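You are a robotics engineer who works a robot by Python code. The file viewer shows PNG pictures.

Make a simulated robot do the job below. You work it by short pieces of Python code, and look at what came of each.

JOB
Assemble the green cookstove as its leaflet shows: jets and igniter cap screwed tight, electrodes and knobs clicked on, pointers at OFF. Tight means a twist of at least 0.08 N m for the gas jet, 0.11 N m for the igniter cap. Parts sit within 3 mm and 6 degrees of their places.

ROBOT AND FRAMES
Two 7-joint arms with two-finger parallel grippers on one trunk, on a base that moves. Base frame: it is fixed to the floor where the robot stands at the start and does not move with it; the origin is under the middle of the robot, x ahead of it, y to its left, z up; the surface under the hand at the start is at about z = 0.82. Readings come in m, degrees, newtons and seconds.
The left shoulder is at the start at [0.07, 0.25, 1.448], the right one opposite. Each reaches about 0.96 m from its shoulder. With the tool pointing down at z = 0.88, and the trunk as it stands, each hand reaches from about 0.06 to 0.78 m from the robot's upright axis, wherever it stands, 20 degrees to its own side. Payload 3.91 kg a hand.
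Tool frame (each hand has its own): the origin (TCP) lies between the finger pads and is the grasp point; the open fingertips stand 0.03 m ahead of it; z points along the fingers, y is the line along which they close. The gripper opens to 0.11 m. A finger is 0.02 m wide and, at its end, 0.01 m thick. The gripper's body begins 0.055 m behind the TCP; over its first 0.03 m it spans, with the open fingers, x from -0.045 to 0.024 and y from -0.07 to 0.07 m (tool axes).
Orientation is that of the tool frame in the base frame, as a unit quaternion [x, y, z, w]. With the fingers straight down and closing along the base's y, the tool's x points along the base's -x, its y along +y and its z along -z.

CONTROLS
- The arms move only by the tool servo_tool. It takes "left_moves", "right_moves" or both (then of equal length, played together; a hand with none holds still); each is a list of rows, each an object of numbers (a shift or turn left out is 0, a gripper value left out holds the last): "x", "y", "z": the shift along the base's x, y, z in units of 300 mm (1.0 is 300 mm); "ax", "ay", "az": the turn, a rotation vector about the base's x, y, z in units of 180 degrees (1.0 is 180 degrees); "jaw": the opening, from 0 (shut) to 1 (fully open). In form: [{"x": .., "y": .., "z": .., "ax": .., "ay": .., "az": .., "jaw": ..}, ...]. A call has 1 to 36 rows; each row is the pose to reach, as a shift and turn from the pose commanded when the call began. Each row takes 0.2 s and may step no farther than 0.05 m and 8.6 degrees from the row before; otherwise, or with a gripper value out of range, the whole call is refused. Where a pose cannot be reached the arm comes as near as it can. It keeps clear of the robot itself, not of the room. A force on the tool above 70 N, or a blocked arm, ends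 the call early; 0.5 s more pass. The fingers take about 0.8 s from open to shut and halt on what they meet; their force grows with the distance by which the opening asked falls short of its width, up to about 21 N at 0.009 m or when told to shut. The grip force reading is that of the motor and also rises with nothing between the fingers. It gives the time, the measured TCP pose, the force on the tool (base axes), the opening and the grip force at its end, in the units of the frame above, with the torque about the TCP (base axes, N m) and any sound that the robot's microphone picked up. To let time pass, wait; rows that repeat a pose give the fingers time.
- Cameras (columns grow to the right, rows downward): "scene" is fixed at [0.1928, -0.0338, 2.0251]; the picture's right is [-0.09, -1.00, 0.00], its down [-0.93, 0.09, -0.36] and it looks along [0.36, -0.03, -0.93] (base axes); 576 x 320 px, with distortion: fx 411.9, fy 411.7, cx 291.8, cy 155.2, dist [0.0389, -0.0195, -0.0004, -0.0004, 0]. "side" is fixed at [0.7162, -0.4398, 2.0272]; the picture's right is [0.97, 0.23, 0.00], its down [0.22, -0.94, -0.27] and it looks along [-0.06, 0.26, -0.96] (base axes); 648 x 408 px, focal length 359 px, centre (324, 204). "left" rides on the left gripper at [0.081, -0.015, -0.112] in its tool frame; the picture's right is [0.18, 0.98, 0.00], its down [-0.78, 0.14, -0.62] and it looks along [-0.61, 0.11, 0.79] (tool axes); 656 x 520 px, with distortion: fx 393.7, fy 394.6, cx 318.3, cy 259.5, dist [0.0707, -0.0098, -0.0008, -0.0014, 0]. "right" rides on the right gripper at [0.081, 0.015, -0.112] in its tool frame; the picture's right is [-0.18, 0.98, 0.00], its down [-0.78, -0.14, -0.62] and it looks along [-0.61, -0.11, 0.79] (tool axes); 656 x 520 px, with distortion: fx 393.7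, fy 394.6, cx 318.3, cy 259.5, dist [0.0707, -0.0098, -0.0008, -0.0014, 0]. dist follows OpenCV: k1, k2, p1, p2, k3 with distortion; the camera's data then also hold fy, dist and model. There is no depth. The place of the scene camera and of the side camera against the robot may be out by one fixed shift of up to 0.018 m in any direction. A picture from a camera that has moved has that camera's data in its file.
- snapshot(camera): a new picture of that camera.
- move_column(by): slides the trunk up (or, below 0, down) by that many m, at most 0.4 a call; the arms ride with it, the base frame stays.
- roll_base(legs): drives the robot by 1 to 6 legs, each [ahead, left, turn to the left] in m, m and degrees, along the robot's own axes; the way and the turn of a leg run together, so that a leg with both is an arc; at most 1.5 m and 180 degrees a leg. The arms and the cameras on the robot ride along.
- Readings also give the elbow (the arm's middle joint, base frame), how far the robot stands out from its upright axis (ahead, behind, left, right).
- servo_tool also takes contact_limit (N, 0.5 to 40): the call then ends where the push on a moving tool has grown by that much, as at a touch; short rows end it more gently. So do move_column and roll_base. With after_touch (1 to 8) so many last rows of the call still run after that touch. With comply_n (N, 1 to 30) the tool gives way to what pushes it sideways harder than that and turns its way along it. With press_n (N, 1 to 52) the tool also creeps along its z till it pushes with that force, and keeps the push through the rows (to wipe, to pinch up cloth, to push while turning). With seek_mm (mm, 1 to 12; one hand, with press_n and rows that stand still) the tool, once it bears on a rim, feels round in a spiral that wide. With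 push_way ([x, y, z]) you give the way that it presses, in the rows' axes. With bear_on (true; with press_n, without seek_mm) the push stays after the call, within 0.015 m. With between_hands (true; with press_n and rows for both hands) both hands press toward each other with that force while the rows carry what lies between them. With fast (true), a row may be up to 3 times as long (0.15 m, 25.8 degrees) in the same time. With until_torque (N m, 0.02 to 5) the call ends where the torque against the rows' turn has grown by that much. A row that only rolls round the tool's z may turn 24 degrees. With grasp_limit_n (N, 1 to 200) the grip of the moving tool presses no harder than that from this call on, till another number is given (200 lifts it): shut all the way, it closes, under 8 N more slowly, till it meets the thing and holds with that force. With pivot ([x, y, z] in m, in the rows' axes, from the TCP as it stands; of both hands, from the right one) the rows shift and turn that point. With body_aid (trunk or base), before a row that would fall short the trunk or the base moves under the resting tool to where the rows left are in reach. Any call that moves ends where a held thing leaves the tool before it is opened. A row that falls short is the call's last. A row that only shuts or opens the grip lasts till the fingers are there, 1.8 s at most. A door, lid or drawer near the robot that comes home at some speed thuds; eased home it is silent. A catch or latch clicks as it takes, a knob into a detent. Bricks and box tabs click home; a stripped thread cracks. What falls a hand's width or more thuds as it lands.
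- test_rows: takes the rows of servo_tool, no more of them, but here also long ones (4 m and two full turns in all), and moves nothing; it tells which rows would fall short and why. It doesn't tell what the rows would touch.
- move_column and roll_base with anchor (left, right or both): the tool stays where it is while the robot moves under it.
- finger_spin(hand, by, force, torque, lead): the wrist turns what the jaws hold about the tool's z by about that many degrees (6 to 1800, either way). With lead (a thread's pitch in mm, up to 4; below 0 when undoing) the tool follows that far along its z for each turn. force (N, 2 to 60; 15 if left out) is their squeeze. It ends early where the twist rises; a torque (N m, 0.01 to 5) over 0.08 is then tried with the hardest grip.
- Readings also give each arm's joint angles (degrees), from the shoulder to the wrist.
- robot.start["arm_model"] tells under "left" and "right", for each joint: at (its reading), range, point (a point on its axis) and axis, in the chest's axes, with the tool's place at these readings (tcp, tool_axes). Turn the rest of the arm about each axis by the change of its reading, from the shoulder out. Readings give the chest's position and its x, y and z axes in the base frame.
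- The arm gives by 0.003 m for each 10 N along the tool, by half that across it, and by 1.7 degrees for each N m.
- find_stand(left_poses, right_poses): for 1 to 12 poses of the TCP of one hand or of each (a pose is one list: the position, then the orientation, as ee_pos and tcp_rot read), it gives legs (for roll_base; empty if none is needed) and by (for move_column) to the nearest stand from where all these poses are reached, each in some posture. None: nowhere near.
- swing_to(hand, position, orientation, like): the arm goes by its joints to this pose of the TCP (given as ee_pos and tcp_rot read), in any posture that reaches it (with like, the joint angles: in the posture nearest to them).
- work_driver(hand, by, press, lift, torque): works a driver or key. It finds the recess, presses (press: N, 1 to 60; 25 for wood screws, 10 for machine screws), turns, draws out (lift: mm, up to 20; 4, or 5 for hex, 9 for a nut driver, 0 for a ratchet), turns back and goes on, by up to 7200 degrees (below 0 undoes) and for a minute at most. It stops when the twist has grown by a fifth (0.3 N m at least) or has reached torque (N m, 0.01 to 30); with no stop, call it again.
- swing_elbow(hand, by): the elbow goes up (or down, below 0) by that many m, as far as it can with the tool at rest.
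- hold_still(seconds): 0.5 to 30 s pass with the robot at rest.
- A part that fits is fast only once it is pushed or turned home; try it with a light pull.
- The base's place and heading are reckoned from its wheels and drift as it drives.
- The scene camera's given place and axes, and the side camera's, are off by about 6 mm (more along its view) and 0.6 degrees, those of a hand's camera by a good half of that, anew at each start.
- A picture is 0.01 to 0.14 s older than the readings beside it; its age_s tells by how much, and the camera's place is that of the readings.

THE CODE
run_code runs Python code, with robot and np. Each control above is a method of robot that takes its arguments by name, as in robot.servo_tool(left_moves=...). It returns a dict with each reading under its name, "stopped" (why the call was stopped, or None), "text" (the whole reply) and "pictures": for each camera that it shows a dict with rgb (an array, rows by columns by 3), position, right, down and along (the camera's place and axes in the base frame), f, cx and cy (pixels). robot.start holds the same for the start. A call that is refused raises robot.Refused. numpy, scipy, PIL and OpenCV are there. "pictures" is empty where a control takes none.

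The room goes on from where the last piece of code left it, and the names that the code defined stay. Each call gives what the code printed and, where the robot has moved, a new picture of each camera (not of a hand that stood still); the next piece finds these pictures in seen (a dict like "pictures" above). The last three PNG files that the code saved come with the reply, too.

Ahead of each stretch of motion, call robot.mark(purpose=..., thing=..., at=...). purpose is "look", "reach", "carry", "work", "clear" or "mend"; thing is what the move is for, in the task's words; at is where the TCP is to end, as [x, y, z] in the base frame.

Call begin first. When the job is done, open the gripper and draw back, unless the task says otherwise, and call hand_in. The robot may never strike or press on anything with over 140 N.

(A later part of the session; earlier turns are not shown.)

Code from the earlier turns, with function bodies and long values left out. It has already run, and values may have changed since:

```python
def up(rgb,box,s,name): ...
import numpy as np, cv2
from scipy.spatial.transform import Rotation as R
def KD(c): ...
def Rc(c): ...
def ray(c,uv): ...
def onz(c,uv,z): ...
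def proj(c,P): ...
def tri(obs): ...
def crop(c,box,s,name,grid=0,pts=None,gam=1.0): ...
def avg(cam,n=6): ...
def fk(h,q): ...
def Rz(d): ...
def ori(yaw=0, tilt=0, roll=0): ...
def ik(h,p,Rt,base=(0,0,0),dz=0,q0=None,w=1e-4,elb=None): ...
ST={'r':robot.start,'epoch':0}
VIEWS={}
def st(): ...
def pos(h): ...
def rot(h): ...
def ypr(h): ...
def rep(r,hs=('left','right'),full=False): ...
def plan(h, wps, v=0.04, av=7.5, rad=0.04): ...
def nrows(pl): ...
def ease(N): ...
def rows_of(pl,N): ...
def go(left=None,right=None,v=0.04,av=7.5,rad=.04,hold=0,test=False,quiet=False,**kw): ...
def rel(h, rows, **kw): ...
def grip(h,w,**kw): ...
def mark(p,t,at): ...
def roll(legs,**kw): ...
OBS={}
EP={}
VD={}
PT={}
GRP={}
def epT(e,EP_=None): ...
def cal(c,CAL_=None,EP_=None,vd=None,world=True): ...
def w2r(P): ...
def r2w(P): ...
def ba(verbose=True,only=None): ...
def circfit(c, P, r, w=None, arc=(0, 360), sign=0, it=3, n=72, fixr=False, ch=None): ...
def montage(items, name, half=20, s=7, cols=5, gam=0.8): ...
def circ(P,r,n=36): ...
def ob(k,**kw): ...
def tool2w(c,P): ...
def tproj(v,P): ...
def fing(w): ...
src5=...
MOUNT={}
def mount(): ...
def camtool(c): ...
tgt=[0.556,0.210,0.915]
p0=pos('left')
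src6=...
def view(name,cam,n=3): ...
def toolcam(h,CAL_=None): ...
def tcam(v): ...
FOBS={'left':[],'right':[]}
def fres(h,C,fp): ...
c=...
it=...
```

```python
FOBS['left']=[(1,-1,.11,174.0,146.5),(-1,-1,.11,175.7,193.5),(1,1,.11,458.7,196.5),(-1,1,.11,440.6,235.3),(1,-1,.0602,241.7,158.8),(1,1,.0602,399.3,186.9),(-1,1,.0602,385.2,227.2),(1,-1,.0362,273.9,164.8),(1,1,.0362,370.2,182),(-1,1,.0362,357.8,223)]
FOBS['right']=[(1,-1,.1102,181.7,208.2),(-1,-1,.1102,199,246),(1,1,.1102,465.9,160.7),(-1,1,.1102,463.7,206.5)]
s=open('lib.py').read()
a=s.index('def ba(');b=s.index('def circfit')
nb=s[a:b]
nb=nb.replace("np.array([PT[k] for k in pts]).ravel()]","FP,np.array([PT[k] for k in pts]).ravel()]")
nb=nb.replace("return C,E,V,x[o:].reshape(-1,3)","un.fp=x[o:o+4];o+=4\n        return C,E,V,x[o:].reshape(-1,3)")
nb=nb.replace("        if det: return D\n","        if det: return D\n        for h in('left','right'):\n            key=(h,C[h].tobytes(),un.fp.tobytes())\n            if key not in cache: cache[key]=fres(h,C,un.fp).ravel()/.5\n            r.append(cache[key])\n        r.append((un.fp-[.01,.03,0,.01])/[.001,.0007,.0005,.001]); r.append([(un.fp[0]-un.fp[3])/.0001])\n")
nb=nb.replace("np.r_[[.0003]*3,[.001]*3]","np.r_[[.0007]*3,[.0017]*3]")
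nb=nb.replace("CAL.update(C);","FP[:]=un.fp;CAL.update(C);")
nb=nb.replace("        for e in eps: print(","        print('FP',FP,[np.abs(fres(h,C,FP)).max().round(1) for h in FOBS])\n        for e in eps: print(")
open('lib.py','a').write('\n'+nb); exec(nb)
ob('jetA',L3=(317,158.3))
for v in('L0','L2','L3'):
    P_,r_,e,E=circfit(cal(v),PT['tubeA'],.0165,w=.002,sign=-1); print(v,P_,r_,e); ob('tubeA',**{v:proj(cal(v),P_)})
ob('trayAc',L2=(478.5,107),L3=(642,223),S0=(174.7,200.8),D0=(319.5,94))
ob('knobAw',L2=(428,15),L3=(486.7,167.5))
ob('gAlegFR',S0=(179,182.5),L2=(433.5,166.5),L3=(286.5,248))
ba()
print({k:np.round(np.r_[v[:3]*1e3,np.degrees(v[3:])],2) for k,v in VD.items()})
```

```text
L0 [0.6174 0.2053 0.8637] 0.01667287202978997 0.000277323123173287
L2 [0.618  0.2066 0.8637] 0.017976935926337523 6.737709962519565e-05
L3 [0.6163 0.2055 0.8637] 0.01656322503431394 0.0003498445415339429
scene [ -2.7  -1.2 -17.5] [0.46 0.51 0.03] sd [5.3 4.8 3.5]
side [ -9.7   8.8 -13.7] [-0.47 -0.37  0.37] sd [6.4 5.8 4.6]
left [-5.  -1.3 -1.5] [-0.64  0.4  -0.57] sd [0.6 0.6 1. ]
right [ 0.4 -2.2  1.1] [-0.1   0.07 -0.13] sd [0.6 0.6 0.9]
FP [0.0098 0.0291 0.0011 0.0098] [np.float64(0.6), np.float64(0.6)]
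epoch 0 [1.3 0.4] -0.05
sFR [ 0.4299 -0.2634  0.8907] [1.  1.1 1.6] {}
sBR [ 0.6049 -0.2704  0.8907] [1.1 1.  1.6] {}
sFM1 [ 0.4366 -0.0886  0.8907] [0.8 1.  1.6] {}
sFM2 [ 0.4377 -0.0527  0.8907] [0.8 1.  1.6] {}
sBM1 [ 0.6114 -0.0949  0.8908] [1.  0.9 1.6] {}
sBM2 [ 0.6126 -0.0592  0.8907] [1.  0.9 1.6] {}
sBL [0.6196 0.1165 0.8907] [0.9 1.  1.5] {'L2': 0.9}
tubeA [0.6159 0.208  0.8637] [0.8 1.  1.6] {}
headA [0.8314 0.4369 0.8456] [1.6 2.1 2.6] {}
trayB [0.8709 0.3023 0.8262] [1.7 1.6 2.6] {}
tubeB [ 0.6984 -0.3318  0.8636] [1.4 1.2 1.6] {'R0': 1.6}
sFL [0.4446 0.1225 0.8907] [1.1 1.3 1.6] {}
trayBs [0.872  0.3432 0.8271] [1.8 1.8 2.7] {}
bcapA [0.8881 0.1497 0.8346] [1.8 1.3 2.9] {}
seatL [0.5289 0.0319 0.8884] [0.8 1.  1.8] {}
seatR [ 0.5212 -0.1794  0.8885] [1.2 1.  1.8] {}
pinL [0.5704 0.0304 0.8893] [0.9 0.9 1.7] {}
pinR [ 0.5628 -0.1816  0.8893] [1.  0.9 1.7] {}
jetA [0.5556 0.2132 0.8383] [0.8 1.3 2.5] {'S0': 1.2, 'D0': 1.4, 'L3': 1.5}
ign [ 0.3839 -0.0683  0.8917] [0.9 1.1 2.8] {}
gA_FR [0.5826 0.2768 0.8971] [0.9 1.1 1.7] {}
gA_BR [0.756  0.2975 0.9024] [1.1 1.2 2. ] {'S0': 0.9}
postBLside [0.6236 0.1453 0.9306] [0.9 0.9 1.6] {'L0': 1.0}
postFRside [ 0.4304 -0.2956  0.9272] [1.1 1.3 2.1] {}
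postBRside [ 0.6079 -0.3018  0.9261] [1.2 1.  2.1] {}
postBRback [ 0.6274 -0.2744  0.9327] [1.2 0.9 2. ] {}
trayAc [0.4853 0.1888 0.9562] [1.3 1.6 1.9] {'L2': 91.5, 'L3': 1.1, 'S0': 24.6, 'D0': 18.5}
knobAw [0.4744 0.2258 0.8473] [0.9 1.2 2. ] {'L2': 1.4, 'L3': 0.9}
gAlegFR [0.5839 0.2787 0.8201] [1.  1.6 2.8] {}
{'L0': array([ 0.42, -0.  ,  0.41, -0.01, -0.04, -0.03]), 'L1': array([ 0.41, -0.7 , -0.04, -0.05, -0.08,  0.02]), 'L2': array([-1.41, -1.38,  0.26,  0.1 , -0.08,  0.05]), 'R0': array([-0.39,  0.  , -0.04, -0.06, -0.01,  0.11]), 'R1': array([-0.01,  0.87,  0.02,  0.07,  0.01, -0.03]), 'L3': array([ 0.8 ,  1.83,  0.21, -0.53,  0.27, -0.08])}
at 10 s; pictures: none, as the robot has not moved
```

```python
del OBS['trayAc'],PT['trayAc']
ob('trayAc',L2=(478.5,107),S0=(174.7,200.8),D0=(319.5,94))
ob('trayAf',L3=(642,223),S0=(178,250),D0=(282,89))
it=[]
for v in('L0','L2','L3'):
    P_,r_,e,E=circfit(cal(v),PT['tubeA'],.018,w=.0018,sign=-1); print(v,P_,r_,e); ob('tubeA',**{v:proj(cal(v),P_)}); it.append((v,v,proj(cal(v),P_),E))
montage(it,'a.png',half=50,s=5)
ba()
print({k:np.round(np.r_[v[:3]*1e3,np.degrees(v[3:])],2) for k,v in VD.items()})
```

```text
L0 [0.6176 0.2084 0.8637] 0.017804369385996773 4.33708419185809e-05
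L2 [0.6161 0.2077 0.8637] 0.017924128724620632 0.00010000186017708815
L3 [0.6177 0.2083 0.8637] 0.01773724318229829 6.000175425497495e-05
scene [  0.5   1.1 -15.3] [ 0.4   0.65 -0.16] sd [4.9 4.6 3.2]
side [ -4.3   7.4 -12.5] [-0.47 -0.12  0.2 ] sd [5.4 5.2 4.3]
left [-3.9 -0.1 -0.2] [-0.25 -0.07 -0.46] sd [0.6 0.5 0.8]
right [ 0.3 -1.8  1.9] [0.   0.05 0.02] sd [0.5 0.5 0.8]
FP [0.0098 0.0298 0.0011 0.0098] [np.float64(0.5), np.float64(0.4)]
epoch 0 [1.4 1.3] -0.01
sFR [ 0.4302 -0.2635  0.8896] [1.  1.  1.4] {}
sBR [ 0.6054 -0.271   0.8896] [1.  0.9 1.4] {}
sFM1 [ 0.4373 -0.0884  0.8896] [0.8 0.8 1.4] {}
sFM2 [ 0.4385 -0.0525  0.8896] [0.8 0.8 1.4] {}
sBM1 [ 0.6123 -0.0954  0.8897] [1.  0.8 1.4] {}
sBM2 [ 0.6136 -0.0595  0.8896] [1.  0.8 1.4] {}
sBL [0.6209 0.1161 0.8897] [0.8 0.8 1.4] {'L2': 1.0}
tubeA [0.6187 0.2079 0.861 ] [0.8 0.8 1.5] {'L0': 0.9}
headA [0.8346 0.437  0.8427] [1.5 1.8 2.5] {}
trayB [0.8738 0.3015 0.8247] [1.6 1.4 2.5] {}
tubeB [ 0.6996 -0.333   0.8609] [1.3 1.1 1.5] {'R0': 1.2}
sFL [0.446  0.1232 0.8896] [1.  1.1 1.4] {}
trayBs [0.875  0.3426 0.8253] [1.6 1.5 2.6] {}
bcapA [0.8907 0.1486 0.8331] [1.7 1.1 2.8] {}
seatL [0.53   0.0316 0.8877] [0.7 0.8 1.6] {}
seatR [ 0.5217 -0.1795  0.8878] [1.1 0.9 1.7] {}
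pinL [0.5718 0.03   0.8885] [0.8 0.8 1.5] {}
pinR [ 0.5634 -0.1821  0.8884] [1.  0.9 1.5] {}
jetA [0.556  0.2117 0.8392] [0.7 1.  2.2] {'D0': 1.0}
ign [ 0.3846 -0.0679  0.8906] [0.9 0.9 2.6] {}
gA_FR [0.584  0.2769 0.8955] [0.8 0.9 1.6] {'D0': 1.0}
gA_BR [0.7581 0.2973 0.9006] [1.  1.  1.9] {}
postBLside [0.6245 0.1454 0.9302] [0.9 0.7 1.5] {'S0': 0.9, 'L0': 1.1}
postFRside [ 0.4307 -0.2958  0.9259] [1.1 1.3 2. ] {}
postBRside [ 0.6082 -0.3024  0.9253] [1.2 0.9 2. ] {}
postBRback [ 0.6278 -0.275   0.9318] [1.2 0.9 1.9] {}
knobAw [0.4755 0.224  0.8475] [0.7 0.8 1.7] {}
gAlegFR [0.5844 0.2772 0.8212] [0.9 1.4 2.4] {}
trayAc [0.5253 0.2855 0.8391] [1.  1.6 3.3] {}
trayAf [0.3832 0.2761 0.8352] [1.1 1.1 1.6] {}
{'L0': array([ 0.31,  0.32, -0.27,  0.03,  0.02, -0.01]), 'L1': array([ 0.39, -0.12,  0.07,  0.01, -0.07,  0.01]), 'L2': array([-0.98, -0.26,  0.11, -0.01,  0.03,  0.04]), 'R0': array([-0.29, -0.3 ,  0.1 , -0.05, -0.01,  0.04]), 'R1': array([ 0.09,  0.7 ,  0.2 ,  0.07,  0.01, -0.04]), 'L3': array([ 0.33, -0.3 , -0.15, -0.02, -0.01, -0.01])}
at 10 s; pictures: a.png
```

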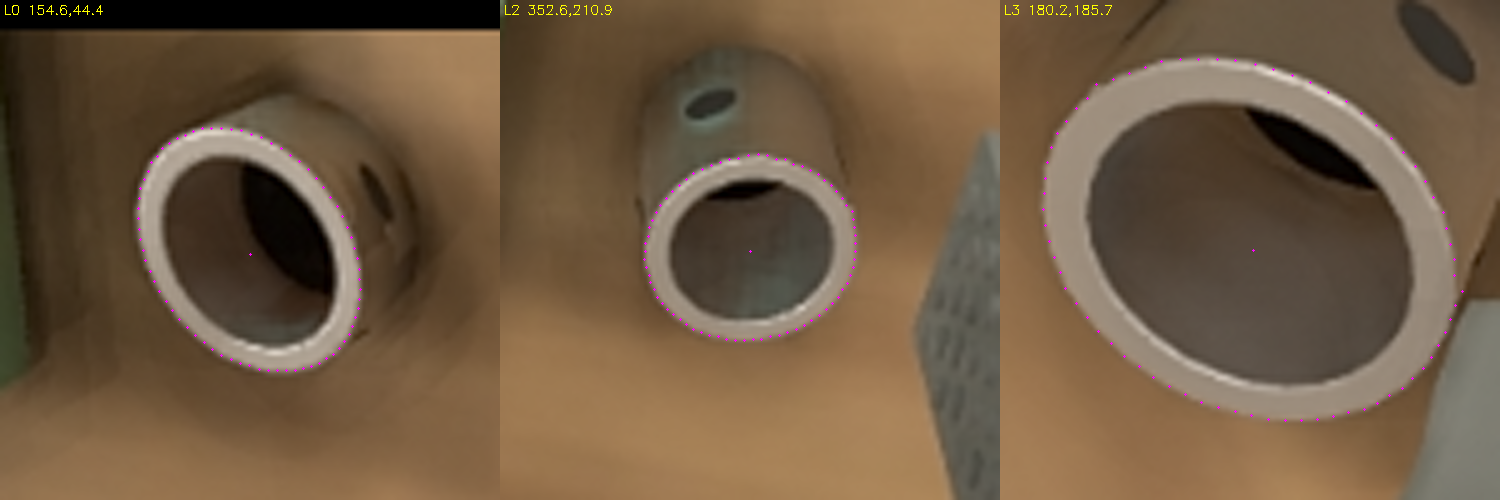

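```python
src7='''
EST={}
SIG=.0008
def reading(h): return np.array(st()[h+'_ee_pos'],float),R.from_quat(st()[h+'_tcp_rot'])
def fuse(h,p,r,var):
    if h not in EST: EST[h]=(p,r,var); return
    p0,r0,v0=EST[h]; k=v0/(v0+var)
    EST[h]=(p0+k*(p-p0),R.from_rotvec(k*(r*r0.inv()).as_rotvec())*r0,v0*(1-k))
def reset(h): EST.pop(h,None); fuse(h,*reading(h),SIG**2)
def pos(h): return EST[h][0].copy()
def rot(h): return EST[h][1]
def after(r,ms,plain):
    ST['r']=r
    for h in('left','right'):
        p,q=reading(h)
        if h not in EST: reset(h); continue
        p0,r0,v0=EST[h]
        if h in ms:
            w=ms[h][-1]; d=np.array([w.get(k,0) for k in 'xyz'])*.3; a=np.array([w.get(k,0) for k in('ax','ay','az')])*np.pi
            p0=p0+d; r0=R.from_rotvec(a)*r0; v0=v0+(.0001+.005*np.linalg.norm(d)+.0006*np.linalg.norm(a))**2
            if not plain or r['stopped']: reset(h); continue
        if np.linalg.norm(p-p0)>.0035 or (q*r0.inv()).magnitude()>.015: reset(h); continue
        EST[h]=(p0,r0,v0)
        if h in ms: fuse(h,p,q,SIG**2)
def servo(ms,**kw):
    r=robot.servo_tool(**{h+'_moves':m for h,m in ms.items()},**kw)
    after(r,ms,not any(k in kw for k in('press_n','comply_n','seek_mm','body_aid','pivot')))
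    rep(r,list(ms))
    for h in ms: print('    est',pos(h))
    return r
def go(left=None,right=None,v=0.04,av=7.5,rad=.04,hold=0,test=False,**kw):
    pls={h:plan(h,w,v,av,rad) for h,w in (('left',left),('right',right)) if w is not None}
    N=max(nrows(p) for p in pls.values())
    a={h:rows_of(p,N) for h,p in pls.items()}
    for k in a: a[k]+= [a[k][-1]]*hold
    if test: 
        t=robot.test_rows(**{h+'_moves':m for h,m in a.items()})['text']; print(N,t); return t
    return servo(a,**kw)
def rel(h,rows,**kw):
    out=[]
    for w in rows:
        o=dict(x=w[0]/.3,y=w[1]/.3,z=w[2]/.3)
        if len(w)>3: o['az']=w[3]/180
        if len(w)>4 and w[4] is not None: o['jaw']=w[4]/.11
        out.append({a:float(b) for a,b in o.items()})
    return servo({h:out},**kw)
def grip(h,w,**kw): return servo({h:[dict(jaw=float(w/.11))]},**kw)
def other(r,hs=('left','right')):
    ST['r']=r
    for h in hs: reset(h)
    return rep(r,hs)
def view(name,cam,n=3):
    c=avg(cam,n); c['cam']=cam; c['epoch']=ST['epoch']
    if cam in('left','right'):
        c['tp0'],c['tr0']=reading(cam); c['tpc'],c['trc']=camtool(c); c['w']=st()[cam+'_grip_width']
        if ST.get('lastview')!=(cam,st()['time']): fuse(cam,c['tpc'],c['trc'],SIG**2)
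        ST['lastview']=(cam,st()['time'])
        c['tp'],c['tr']=pos(cam),rot(cam); o,M=MOUNT[cam]; T=c['tr'].as_matrix()
        A=M@T.T; c.update(position=c['tp']+T@o,right=A[0],down=A[1],along=A[2])
        print('   view',name,'cam-derived',c['tpc'],'est',c['tp'])
    VIEWS[name]=c; return c
def roll(legs,**kw):
    r=robot.roll_base(legs=legs,**kw); ST['epoch']+=1; EP[ST['epoch']]=EP.get(ST['epoch']-1,np.zeros(3)).copy(); other(r); print(r['robot x, y, heading'],r['stands out'],r['chest position']); return r
'''
open('lib.py','a').write(src7); exec(src7)
reset('right'); c=VIEWS['L3']; EST['left']=(c['tp']+VD['L3'][:3],c['tr'],.0005**2)
print(pos('left'))
go(left=[([0.556,0.2117,0.875],ori(72)),([0.556,0.2117,0.8535],ori(72))],v=.02)
c=view('L4','left',3)
crop(c,(240,130,400,270),7,'a.png',grid=10,gam=.8,pts=[proj(cal('L4'),PT['jetA'])]+list(tproj('L4',[[0,0,z] for z in(.01,.02,.03)])))
print(onz(tcam('L4'),proj(cal('L4'),PT['jetA']),.0143))
```

```text
[0.5549 0.2086 0.9132]
t 11.9 stopped: None {"left joints allow a turn about the tool's z of": [300.0, -130.0]}
  left p [0.5557, 0.2118, 0.8531] ypr [71.9 -0.2  0. ] F [-0.3, 1.1, -0.4] T [0.01, 0.0, 0.0] w 0.0362 gf 0.1 elb [0.219 0.34  1.141] q [ -6  41 -22  99  35 -77  95]
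    est [0.5559 0.2117 0.8533]
   view L4 cam-derived [0.5547 0.2112 0.8534] est [0.5555 0.2116 0.8534]
[-0.0003 -0.0003  0.0143]
at 12 s; pictures: scene, left, side, a.png
```

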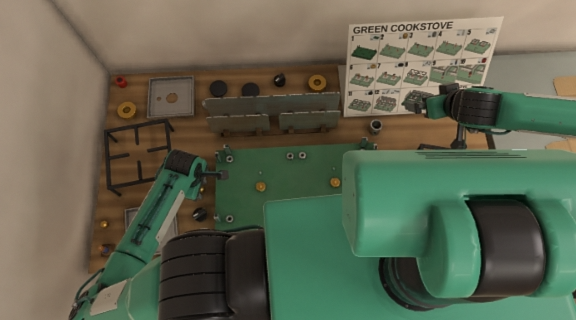

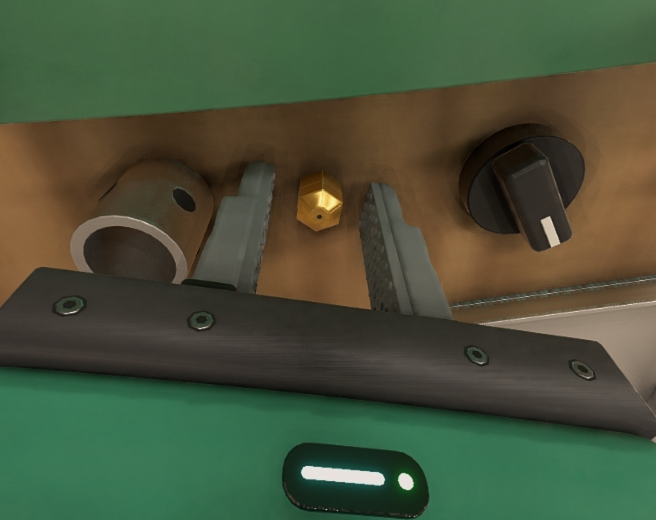

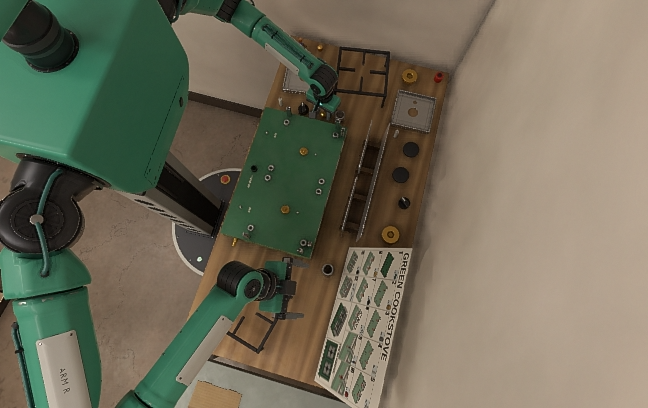

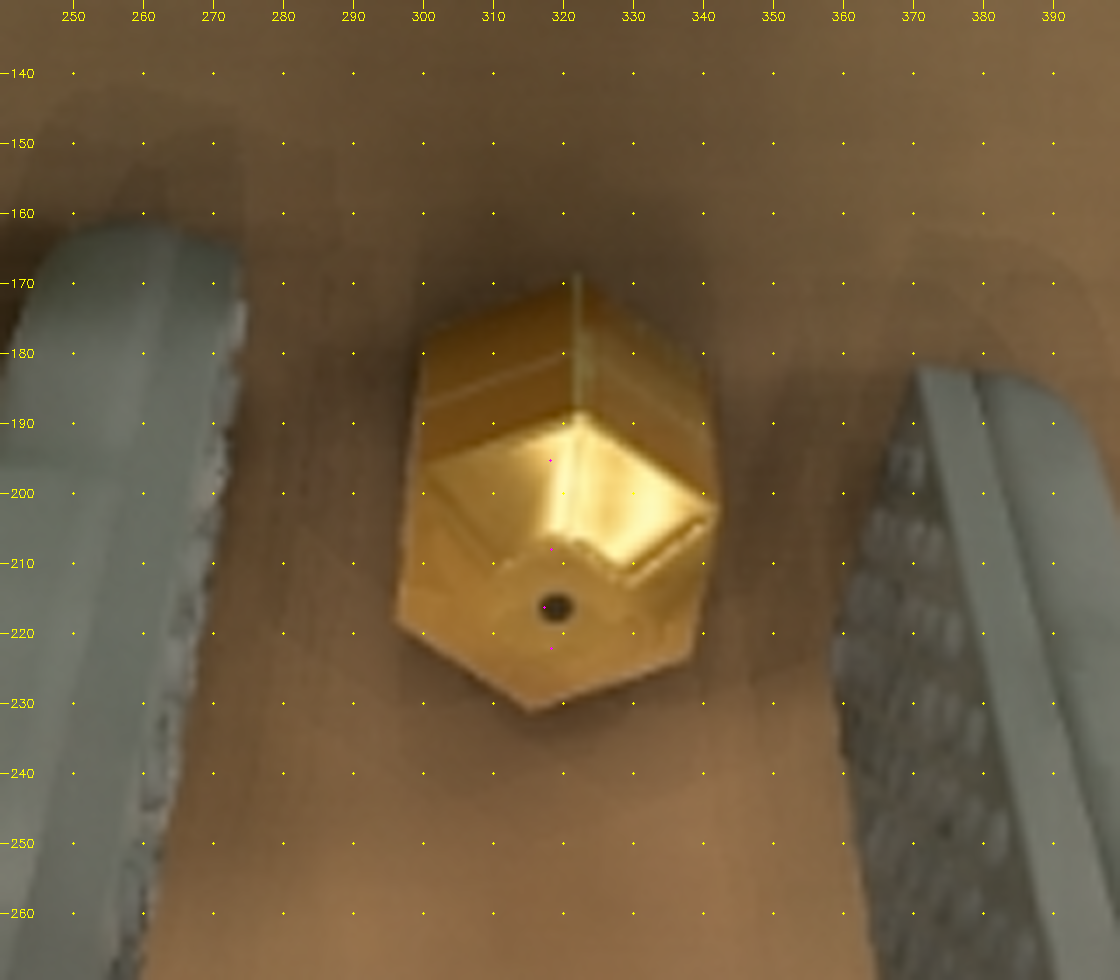

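```python
ob('jetA',L4=(318.8,216.3))
grip('left',0.0)
mark('carry','gas jet',[0.530,0.0316,0.922])
go(left=[([0.556,0.2117,0.955],),([0.530,0.0316,0.955],ori(72))],rad=.035)
c=view('L5','left',3)
crop(c,(220,80,420,260),6,'a.png',grid=10,gam=.8,pts=[proj(cal('L5'),PT['seatL']),proj(cal('L5'),PT['pinL'])]+list(tproj('L5',[[0,0,z] for z in(.0143,.0335)])))
```

```text
t 12.4 stopped: None {"left joints allow a turn about the tool's z of": [300.0, -130.0]}
  left p [0.5556, 0.2118, 0.8533] ypr [72.  -0.2  0. ] F [-0.3, 1.1, 0.3] T [0.0, -0.01, 0.01] w 0.0177 gf 21.3 elb [0.219 0.34  1.142] q [ -6  41 -22  99  35 -77  96]
    {'left_mean force': [-0.1, -0.03, -0.02]}
    est [0.5556 0.2116 0.8533]
t 14.7 stopped: None {"left joints allow a turn about the tool's z of": [350.0, -100.0]}
  left p [0.5309, 0.0319, 0.9549] ypr [71.9  0.   0. ] F [-0.6, -0.5, 0.1] T [0.03, 0.01, -0.01] w 0.0177 gf 21.3 elb [0.255 0.274 1.096] q [   0   30  -34  120   25 -100  114]
    est [0.5306 0.0318 0.9549]
   view L5 cam-derived [0.5317 0.032  0.9548] est [0.5311 0.0319 0.9549]
at 15 s; pictures: scene, left, side, a.png
```

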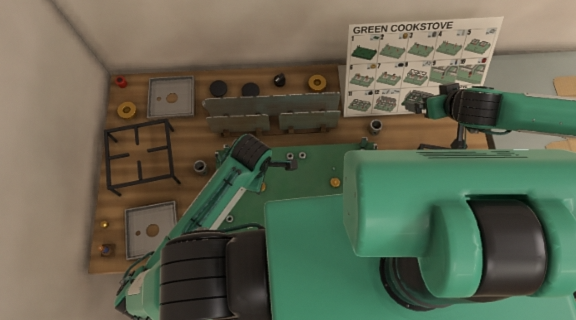

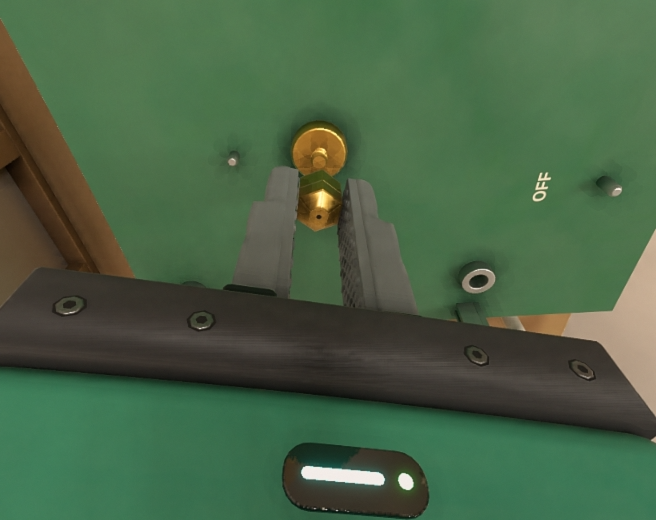

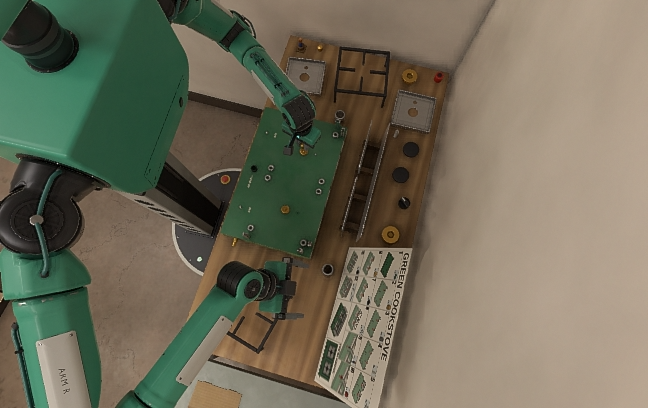

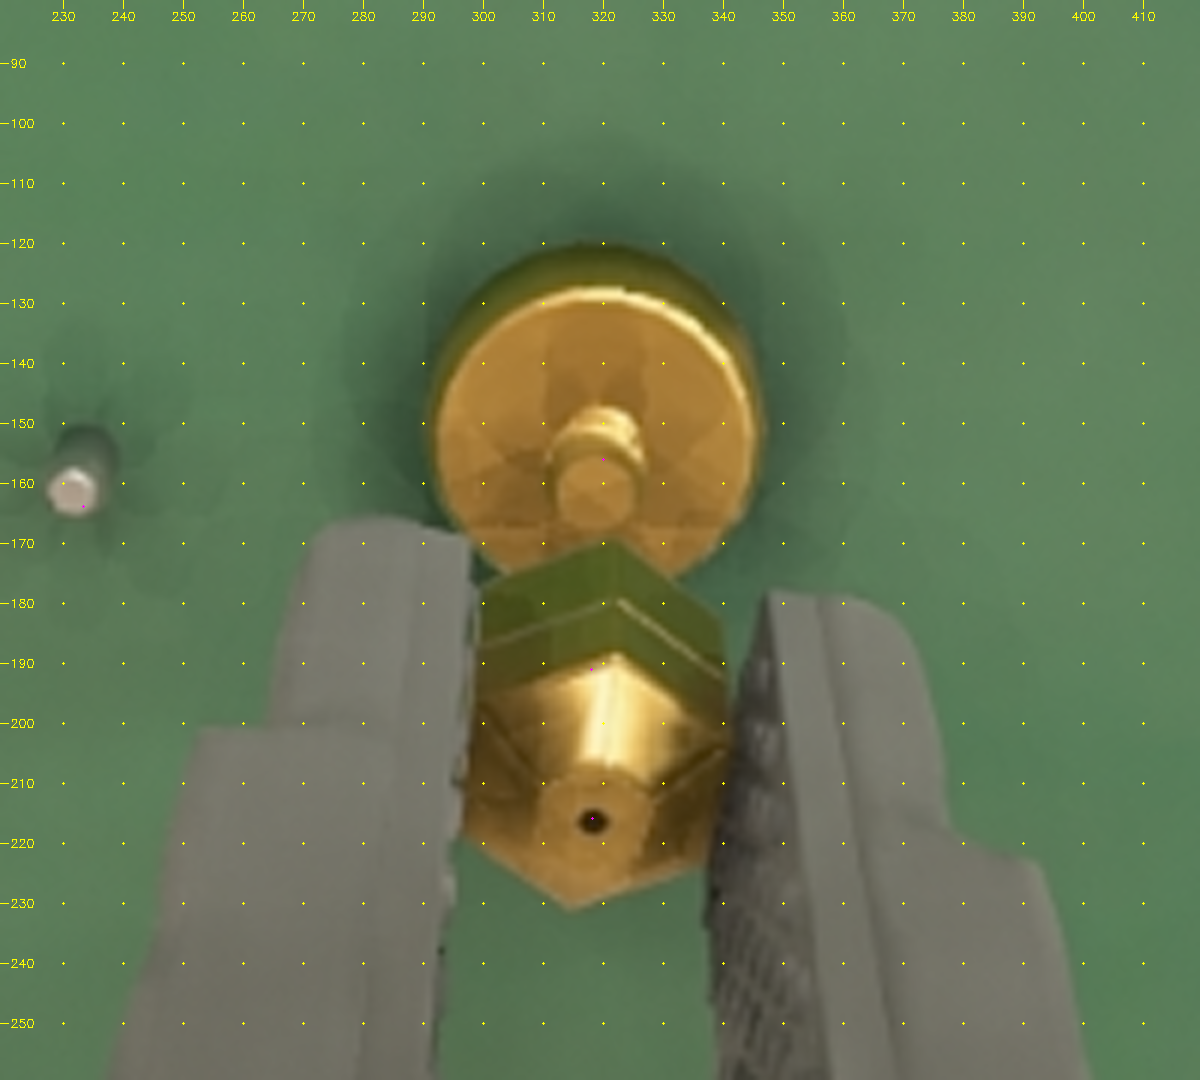

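```python
it=[]
def cf(k,v,r,P=None,w=.0015,store=True,**kw):
    c=cal(v); P=PT[k] if P is None else np.array(P,float)
    P_,r_,e,E=circfit(c,P,r,w=w,**kw); u=proj(c,P_)
    print(k,v,P_,'r %.5f e %.5f'%(r_,e),u)
    if store: ob(k,**{v:u})
    it.append((k+v,v,u,E)); return P_,r_
cf('seatL','L5',.0132,P=onz(cal('L5'),(318.7,153.5),.8877),arc=[(-20,170)],ch=[1,-.5,0],sign=-1,store=False,w=.001)
cf('seatL','L5',.0132,P=onz(cal('L5'),(318.7,153.5),.8877),arc=[(130,375)],ch=[1,-.5,0],sign=-1,w=.001)
cf('seatL','L2',.0132,ch=[1,-.5,0],sign=-1)
cf('sFL','L5',.0098,sign=-1)
cf('tubeA','L4',.0178,sign=-1,arc=[(150,350)])
ob('pinL',L5=(231.5,161.6))
ob('studL',L5=(318.8,161.8),L2=(96.7,63.3))
ob('stemL',L5=(617.5,191),R0=(633,3),D0=(266.3,131.8))
ob('knobAw',L4=(550.5,232))
montage(it,'a.png',half=50,s=3)
ba(only=['seatL','studL','pinL','jetA','stemL','tubeA','sFL','knobAw'])
print({k:np.round(np.r_[v[:3]*1e3,np.degrees(v[3:])],2) for k,v in VD.items()})
```

```text
seatL L5 [0.5304 0.0306 0.8877] r 0.01262 e 0.00018 [318.8587 154.166 ]
seatL L5 [0.5304 0.0307 0.8877] r 0.01259 e 0.00008 [318.8794 154.3222]
seatL L2 [0.5307 0.0312 0.8877] r 0.01253 e 0.00007 [102.0199  60.7762]
sFL L5 [0.447  0.1229 0.8896] r 0.00979 e 0.00044 [477.1349 283.7235]
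tubeA L4 [0.6181 0.2078 0.861 ] r 0.01808 e 0.00004 [130.5823 261.4981]
scene [  2.    0.6 -14.3] [ 0.4   0.73 -0.12] sd [4.9 4.5 3. ]
side [ -2.2   6.2 -12.6] [-0.43 -0.05  0.25] sd [5.1 4.9 4.2]
left [-4.  -0.1 -0.1] [-0.24 -0.06 -0.45] sd [0.6 0.5 0.8]
right [ 0.4 -1.6  2.1] [0.05 0.   0.03] sd [0.5 0.5 0.8]
FP [0.0098 0.0298 0.0011 0.0098] [np.float64(0.4), np.float64(0.3)]
epoch 0 [1.4 1. ] 0.03
tubeA [0.6185 0.2078 0.8609] [0.6 0.7 1.2] {'L0': 1.0}
sFL [0.4466 0.1235 0.8894] [0.7 0.9 1.2] {}
seatL [0.5303 0.0311 0.888 ] [0.5 0.5 1.3] {}
pinL [0.5721 0.0294 0.8879] [0.6 0.6 1.3] {}
jetA [0.5558 0.2114 0.8397] [0.5 0.9 1.7] {'D0': 1.0}
knobAw [0.4753 0.2234 0.8485] [0.6 0.7 1.3] {}
studL [0.5302 0.0313 0.8958] [0.5 0.5 1.3] {}
stemL [0.3903 0.0674 0.8935] [0.7 0.8 1.3] {}
{'L0': array([ 0.37,  0.35, -0.26,  0.04,  0.02, -0.01]), 'L1': array([ 0.36, -0.15,  0.05,  0.01, -0.06,  0.02]), 'L2': array([-1.13, -0.42,  0.19, -0.02,  0.03,  0.04]), 'R0': array([-0.35, -0.34, -0.09, -0.05, -0.01,  0.05]), 'R1': array([ 0.21,  0.51,  0.22,  0.06,  0.  , -0.04]), 'L3': array([ 0.06, -0.55,  0.15, -0.02,  0.  , -0.01]), 'L4': array([ 0.51,  0.09, -0.21, -0.  , -0.01, -0.01]), 'L5': array([-0.24,  0.48,  0.  ,  0.01,  0.01,  0.  ])}
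at 15 s; pictures: a.png
```

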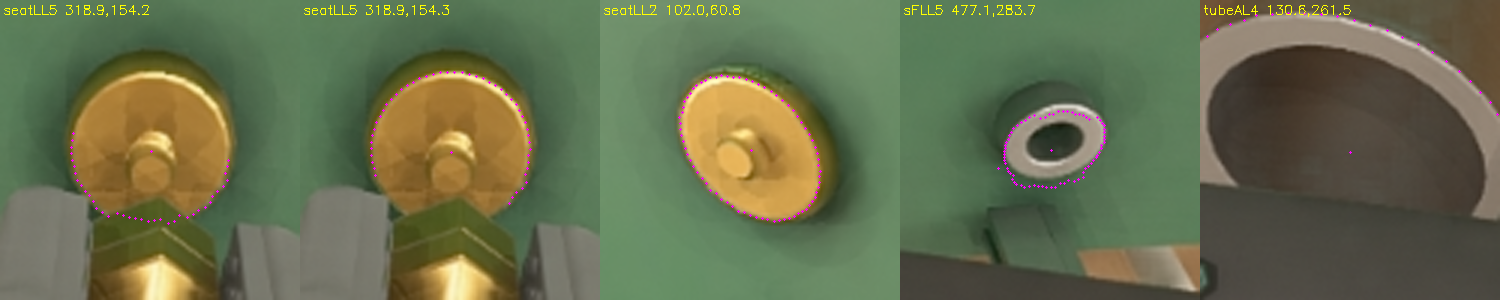

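```python
it=[]
cf('sFL','L5',.0098,P=onz(cal('L5'),(478.3,279),.8894),sign=-1)
for v in('R0','R1'):
    for k in GRP['sock']:
        if v in OBS[k] and k!='sBL': cf(k,v,.0098,P=onz(cal(v),OBS[k][v],.8894),sign=-1)
montage(it,'a.png',half=25,s=5,cols=5)
ba(only=['seatL','studL','pinL','jetA','stemL','tubeA','sFL','knobAw','seatR'])
def inT(v,P):
    # world point -> tool frame at view v, with that view's correction
    c=cal(v); t=toolcam(c['cam']); return Rc(t).T@(Rc(c)@(np.array(P)-c['position']))+t['position']
print('stud in tool',inT('L5',PT['studL']),'jet in tool',inT('L4',PT['jetA']),onz(tcam('L5'),(318.4,216.4),inT('L4',PT['jetA'])[2]))
print({k:np.round(np.r_[v[:3]*1e3,np.degrees(v[3:])],2) for k,v in VD.items()})
```

```text
sFL L5 [0.4464 0.1215 0.8894] r 0.00953 e 0.00007 [478.1477 280.9524]
sFR R0 [ 0.431  -0.2641  0.8894] r 0.00944 e 0.00008 [204.0099 144.3179]
sBR R0 [ 0.6066 -0.2713  0.8894] r 0.00971 e 0.00016 [252.335  290.2055]
sFM1 R0 [ 0.4378 -0.0889  0.8894] r 0.00957 e 0.00008 [403.8998 116.5791]
sFM2 R0 [ 0.4392 -0.0531  0.8894] r 0.00959 e 0.00004 [447.5395 109.8932]
sBM1 R0 [ 0.6134 -0.0957  0.8894] r 0.00964 e 0.00012 [404.6642 274.2038]
sBM2 R0 [ 0.6149 -0.0597  0.8894] r 0.00968 e 0.00009 [437.4433 270.8872]
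sBR R1 [ 0.6061 -0.2721  0.8894] r 0.00960 e 0.00004 [384.6036 120.235 ]
sBM1 R1 [ 0.6134 -0.0961  0.8894] r 0.00960 e 0.00007 [609.268  85.922]
scene [  0.7  -0.5 -14.9] [ 0.44  0.66 -0.1 ] sd [4.9 4.5 3. ]
side [ -2.8   6.  -12.1] [-0.44 -0.09  0.25] sd [5.2 4.9 4.2]
left [-3.9 -0.2 -0. ] [-0.28 -0.1  -0.46] sd [0.6 0.5 0.8]
right [ 0.3 -1.7  2. ] [0.03 0.05 0.01] sd [0.5 0.5 0.8]
FP [0.0098 0.0298 0.0011 0.0098] [np.float64(0.4), np.float64(0.4)]
epoch 0 [1.3 1. ] 0.03
tubeA [0.6187 0.2079 0.8606] [0.6 0.7 1.2] {'L0': 1.0}
sFL [0.4461 0.1224 0.8891] [0.7 0.9 1.2] {}
seatL [0.5304 0.0312 0.888 ] [0.5 0.5 1.3] {}
seatR [ 0.5217 -0.18    0.888 ] [1.  0.8 1.3] {}
pinL [0.5722 0.0296 0.8879] [0.6 0.6 1.3] {}
jetA [0.5558 0.2114 0.8396] [0.5 0.9 1.7] {'D0': 1.0}
knobAw [0.4754 0.2234 0.8485] [0.6 0.7 1.3] {}
studL [0.5303 0.0314 0.8958] [0.5 0.6 1.3] {}
stemL [0.3901 0.0677 0.8935] [0.7 0.8 1.3] {}
stud in tool [0.0012 0.0003 0.0592] jet in tool [0.0004 0.0002 0.0135] [ 0.0003 -0.      0.0135]
{'L0': array([ 0.33,  0.39, -0.27,  0.04,  0.02, -0.01]), 'L1': array([ 0.34, -0.16,  0.05,  0.01, -0.06,  0.02]), 'L2': array([-1.16, -0.44,  0.04, -0.03,  0.04,  0.05]), 'R0': array([-0.31, -0.38, -0.08, -0.05, -0.  ,  0.04]), 'R1': array([ 0.16,  0.52,  0.27,  0.06, -0.  , -0.03]), 'L3': array([ 0.09, -0.58,  0.14, -0.02,  0.  , -0.  ]), 'L4': array([ 0.51,  0.11, -0.26, -0.  , -0.01, -0.02]), 'L5': array([-0.18,  0.53,  0.16,  0.02,  0.02, -0.02])}
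at 15 s; pictures: a.png
```

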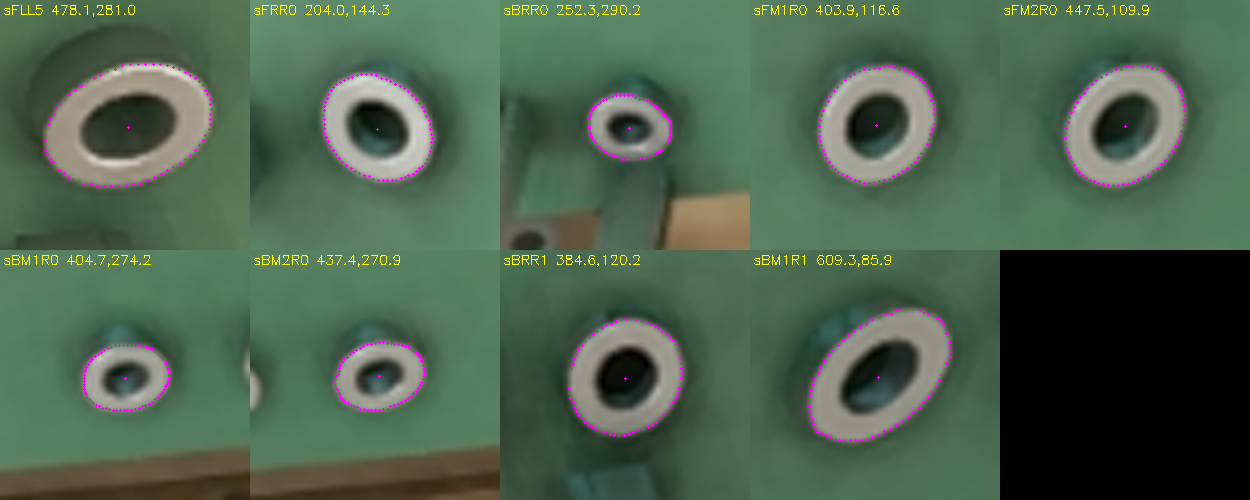

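```python
def apply_view(v):
    h=VIEWS[v]['cam']; c=VIEWS[v]; d=VD[v]
    EST[h]=(c['tp']+d[:3],R.from_rotvec(d[3:])*c['tr'],.0004**2)
apply_view('L5')
d=rot('left').apply([.0009,.0003,0]); p=pos('left')+d
print(p)
go(left=[([p[0],p[1],0.9325],ori(72))],v=.012)
r=rel('left',[(0,0,-.002*i) for i in range(1,7)],contact_limit=3)
print(r['text'])
c=view('L6','left',2); crop(c,(240,130,400,270),6,'a.png',grid=10,gam=.8)
```

```text
[0.5303 0.0317 0.955 ]
t 15.6 stopped: None {"left joints allow a turn about the tool's z of": [350.0, -100.0]}
  left p [0.5313, 0.0318, 0.9329] ypr [72.1 -0.   0. ] F [-0.9, 0.4, -0.6] T [0.03, 0.0, -0.01] w 0.0177 gf 20.9 elb [0.248 0.271 1.096] q [ -1  30 -34 117  24 -97 114]
    est [0.5306 0.0317 0.9326]
t 17.1 stopped: stopped in row 5 (left hand): the force on the tool changed by as much as was asked; the commanded pose now lies on the row's line, as far along as the tool got {"left joints allow a turn about the tool's z of": [350.0, -100.0]}
  left p [0.5308, 0.031, 0.9256] ypr [72.3 -0.1  0.1] F [0.7, 1.6, -1.1] T [0.01, -0.04, -0.01] w 0.0177 gf 21.0 elb [0.248 0.272 1.095] q [ -1  30 -35 116  24 -96 114]
    est [0.5308 0.031  0.9256]
time: 17.1
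left_ee_pos: [0.5308, 0.031, 0.9256]
left_tcp_rot: [-0.59, 0.807, 0.001, 0.0]
left_force: [0.7, 1.6, -1.1]
left_ft_torque: [0.01, -0.04, -0.01]
left_grip_width: 0.0177
left_grip_force: 21.0
left_joint angles: [-0.8, 29.9, -35.2, 115.7, 23.6, -96.1, 114.1]
left_elbow: [0.2475, 0.2719, 1.0947]
right_ee_pos: [0.6392, -0.42, 1.1111]
right_tcp_rot: [-0.066, 0.956, 0.02, 0.284]
right_force: [-0.1, -0.6, -0.5]
right_ft_torque: [0.0, -0.01, 0.01]
right_grip_width: 0.1102
right_grip_force: 0.0
right_joint angles: [57.9, 64.9, -88.8, 133.2, -151.5, 66.7, -107.0]
right_elbow: [0.401, -0.7744, 1.3499]
left joints allow a turn about the tool's z of: [350.0, -100.0]
trunk travel left (down, up): [-0.883, 0.057]
robot x, y, heading: [0.1729, -0.1712, 0.5]
stands out: [0.502, 0.29, 0.522, 0.672]
chest position: [0.1706, -0.1688, 1.4477]
chest axes: [[1.0, 0.0052, -0.0024], [-0.0052, 1.0, 0.0004], [0.0024, -0.0004, 1.0]]
stopped in row 5 (left hand): the force on the tool changed by as much as was asked; the commanded pose now lies on the row's line, as far along as the tool got
   view L6 cam-derived [0.5313 0.0317 0.9258] est [0.531  0.0313 0.9257]
at 17 s; pictures: scene, left, side, a.png
```

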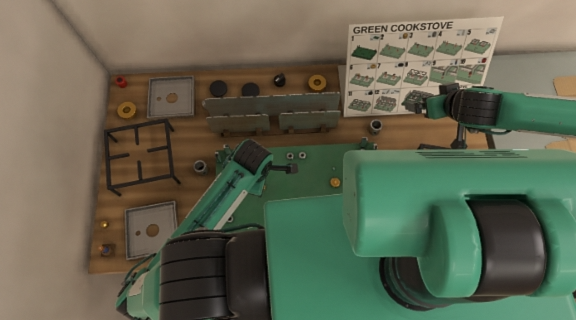

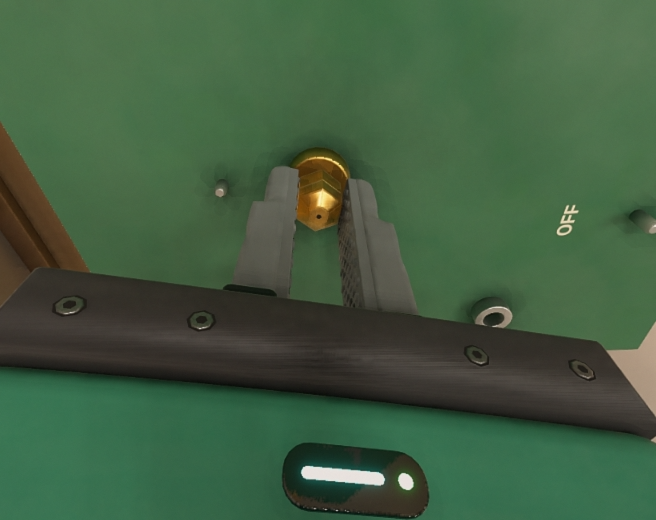

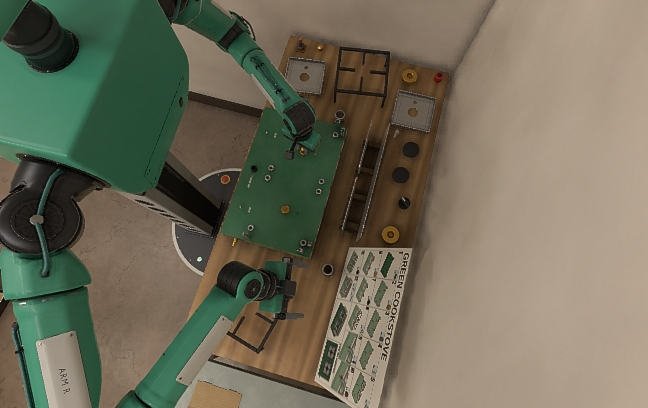

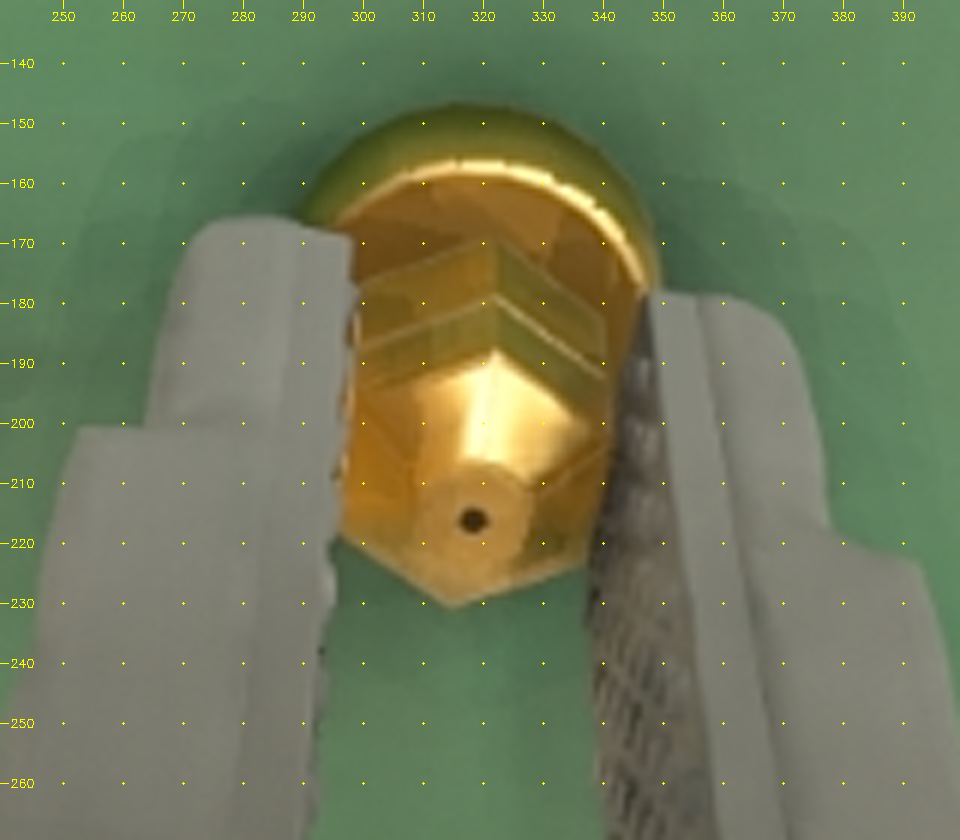

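```python
mark('work','gas jet',[0.5305,0.0315,0.922])
r=rel('left',[(0,0,0,-12*i) for i in range(1,26)],press_n=4,until_torque=0.08)
print(r['text'])
c=view('L7','left',2); crop(c,(240,130,400,270),6,'a.png',grid=10,gam=.8)
```

```text
t 22.6 stopped: None {"left joints allow a turn about the tool's z of": [50.0, -360.0]}
  left p [0.5303, 0.0314, 0.9247] ypr [132.1  -0.2  -0.2] F [0.5, 0.0, 5.0] T [0.02, -0.04, 0.0] w 0.0177 gf 21.5 elb [0.459 0.363 1.266] q [  52   47 -104  116   46  -68 -147]
    est [0.5303 0.0314 0.9247]
time: 22.6
left_ee_pos: [0.5303, 0.0314, 0.9247]
left_tcp_rot: [0.914, -0.406, -0.001, -0.002]
left_force: [0.5, 0.0, 5.0]
left_ft_torque: [0.02, -0.04, 0.0]
left_grip_width: 0.0177
left_grip_force: 21.5
left_joint angles: [52.4, 46.8, -103.6, 115.6, 45.8, -67.9, -147.0]
left_elbow: [0.4587, 0.3626, 1.2655]
right_ee_pos: [0.639, -0.4201, 1.1112]
right_tcp_rot: [-0.066, 0.956, 0.02, 0.284]
right_force: [-0.3, 0.2, -0.3]
right_ft_torque: [0.01, 0.03, 0.01]
right_grip_width: 0.1102
right_grip_force: 0.1
right_joint angles: [57.9, 65.0, -88.8, 133.3, -151.6, 66.8, -107.0]
right_elbow: [0.401, -0.7744, 1.3499]
left joints allow a turn about the tool's z of: [50.0, -360.0]
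trunk travel left (down, up): [-0.883, 0.057]
robot x, y, heading: [0.1729, -0.1712, 0.5]
stands out: [0.502, 0.29, 0.604, 0.672]
chest position: [0.1709, -0.1689, 1.4478]
chest axes: [[1.0, 0.0051, -0.0026], [-0.0051, 1.0, 0.0005], [0.0026, -0.0005, 1.0]]
   view L7 cam-derived [0.5305 0.03   0.924 ] est [0.5304 0.0307 0.9244]
at 23 s; pictures: scene, left, side, a.png
```

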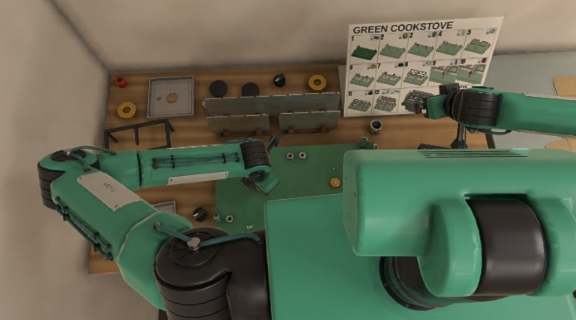

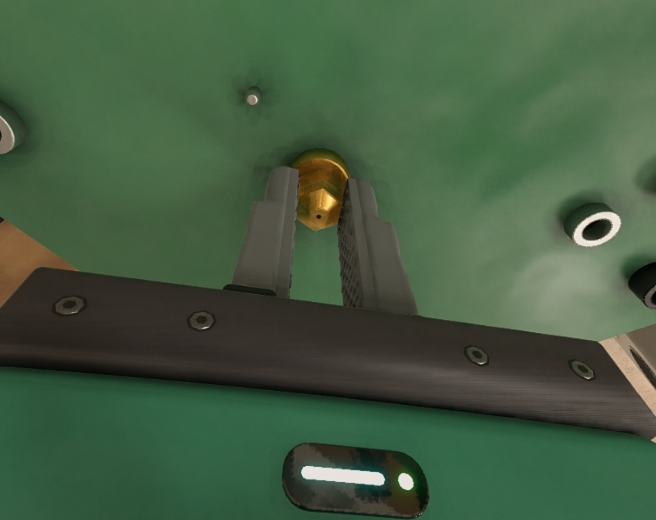

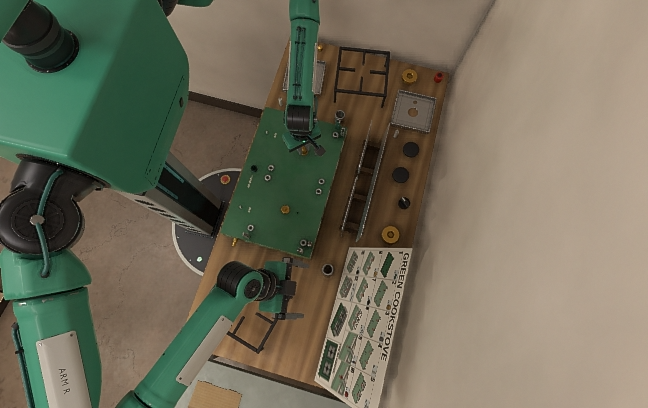

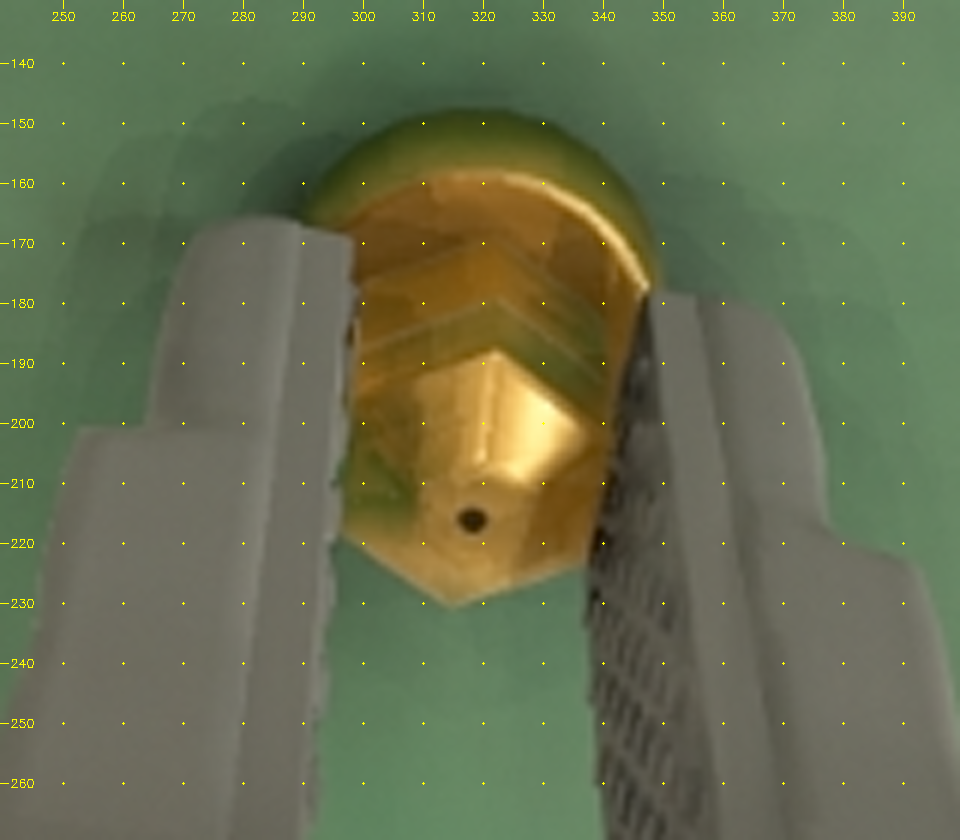

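```python
r=robot.finger_spin(hand='left',by=1400,force=15,torque=0.12,lead=1.0)
other(r,['left']); print(r['text'])
c=view('L8','left',2); crop(c,(240,130,400,270),6,'a.png',grid=10,gam=.8)
```

```text
t 89.5 stopped: None {'fingers rolled': 834.0, 'strokes': 8}
  left p [0.5306, 0.031, 0.9224] ypr [-102.8   -0.2   -0.6] F [0.3, 0.1, 0.8] T [-0.02, 0.03, 0.04] w 0.0286 gf 0.2 elb [0.363 0.352 1.184] q [ 24  46 -69 115  39 -82 -38]
    {'left_mean force': [0.25, -0.08, -0.01]}
time: 89.5
left_ee_pos: [0.5306, 0.031, 0.9224]
left_tcp_rot: [0.781, 0.624, -0.005, -0.003]
left_force: [0.3, 0.1, 0.8]
left_mean force: [0.25, -0.08, -0.01]
left_ft_torque: [-0.02, 0.03, 0.04]
left_grip_width: 0.0286
left_grip_force: 0.2
left_joint angles: [24.5, 45.5, -69.4, 115.0, 39.2, -81.7, -38.2]
left_elbow: [0.3629, 0.3519, 1.1835]
right_ee_pos: [0.639, -0.4199, 1.1113]
right_tcp_rot: [-0.066, 0.956, 0.02, 0.284]
right_force: [0.6, 0.5, 0.4]
right_mean force: [-0.2, -0.21, 0.03]
right_ft_torque: [-0.04, -0.03, -0.01]
right_grip_width: 0.1102
right_grip_force: 0.1
right_joint angles: [57.8, 65.0, -88.8, 133.2, -151.6, 66.7, -107.0]
right_elbow: [0.401, -0.7744, 1.3499]
trunk travel left (down, up): [-0.883, 0.057]
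robot x, y, heading: [0.1729, -0.1712, 0.5]
stands out: [0.502, 0.29, 0.6, 0.672]
chest position: [0.1707, -0.1688, 1.4482]
chest axes: [[1.0, 0.0051, -0.0025], [-0.0051, 1.0, 0.0003], [0.0025, -0.0003, 1.0]]
fingers rolled: 834.0
strokes: 8
   view L8 cam-derived [0.5323 0.0308 0.9226] est [0.5315 0.0309 0.9225]
at 89 s; pictures: scene, left, side, a.png
```

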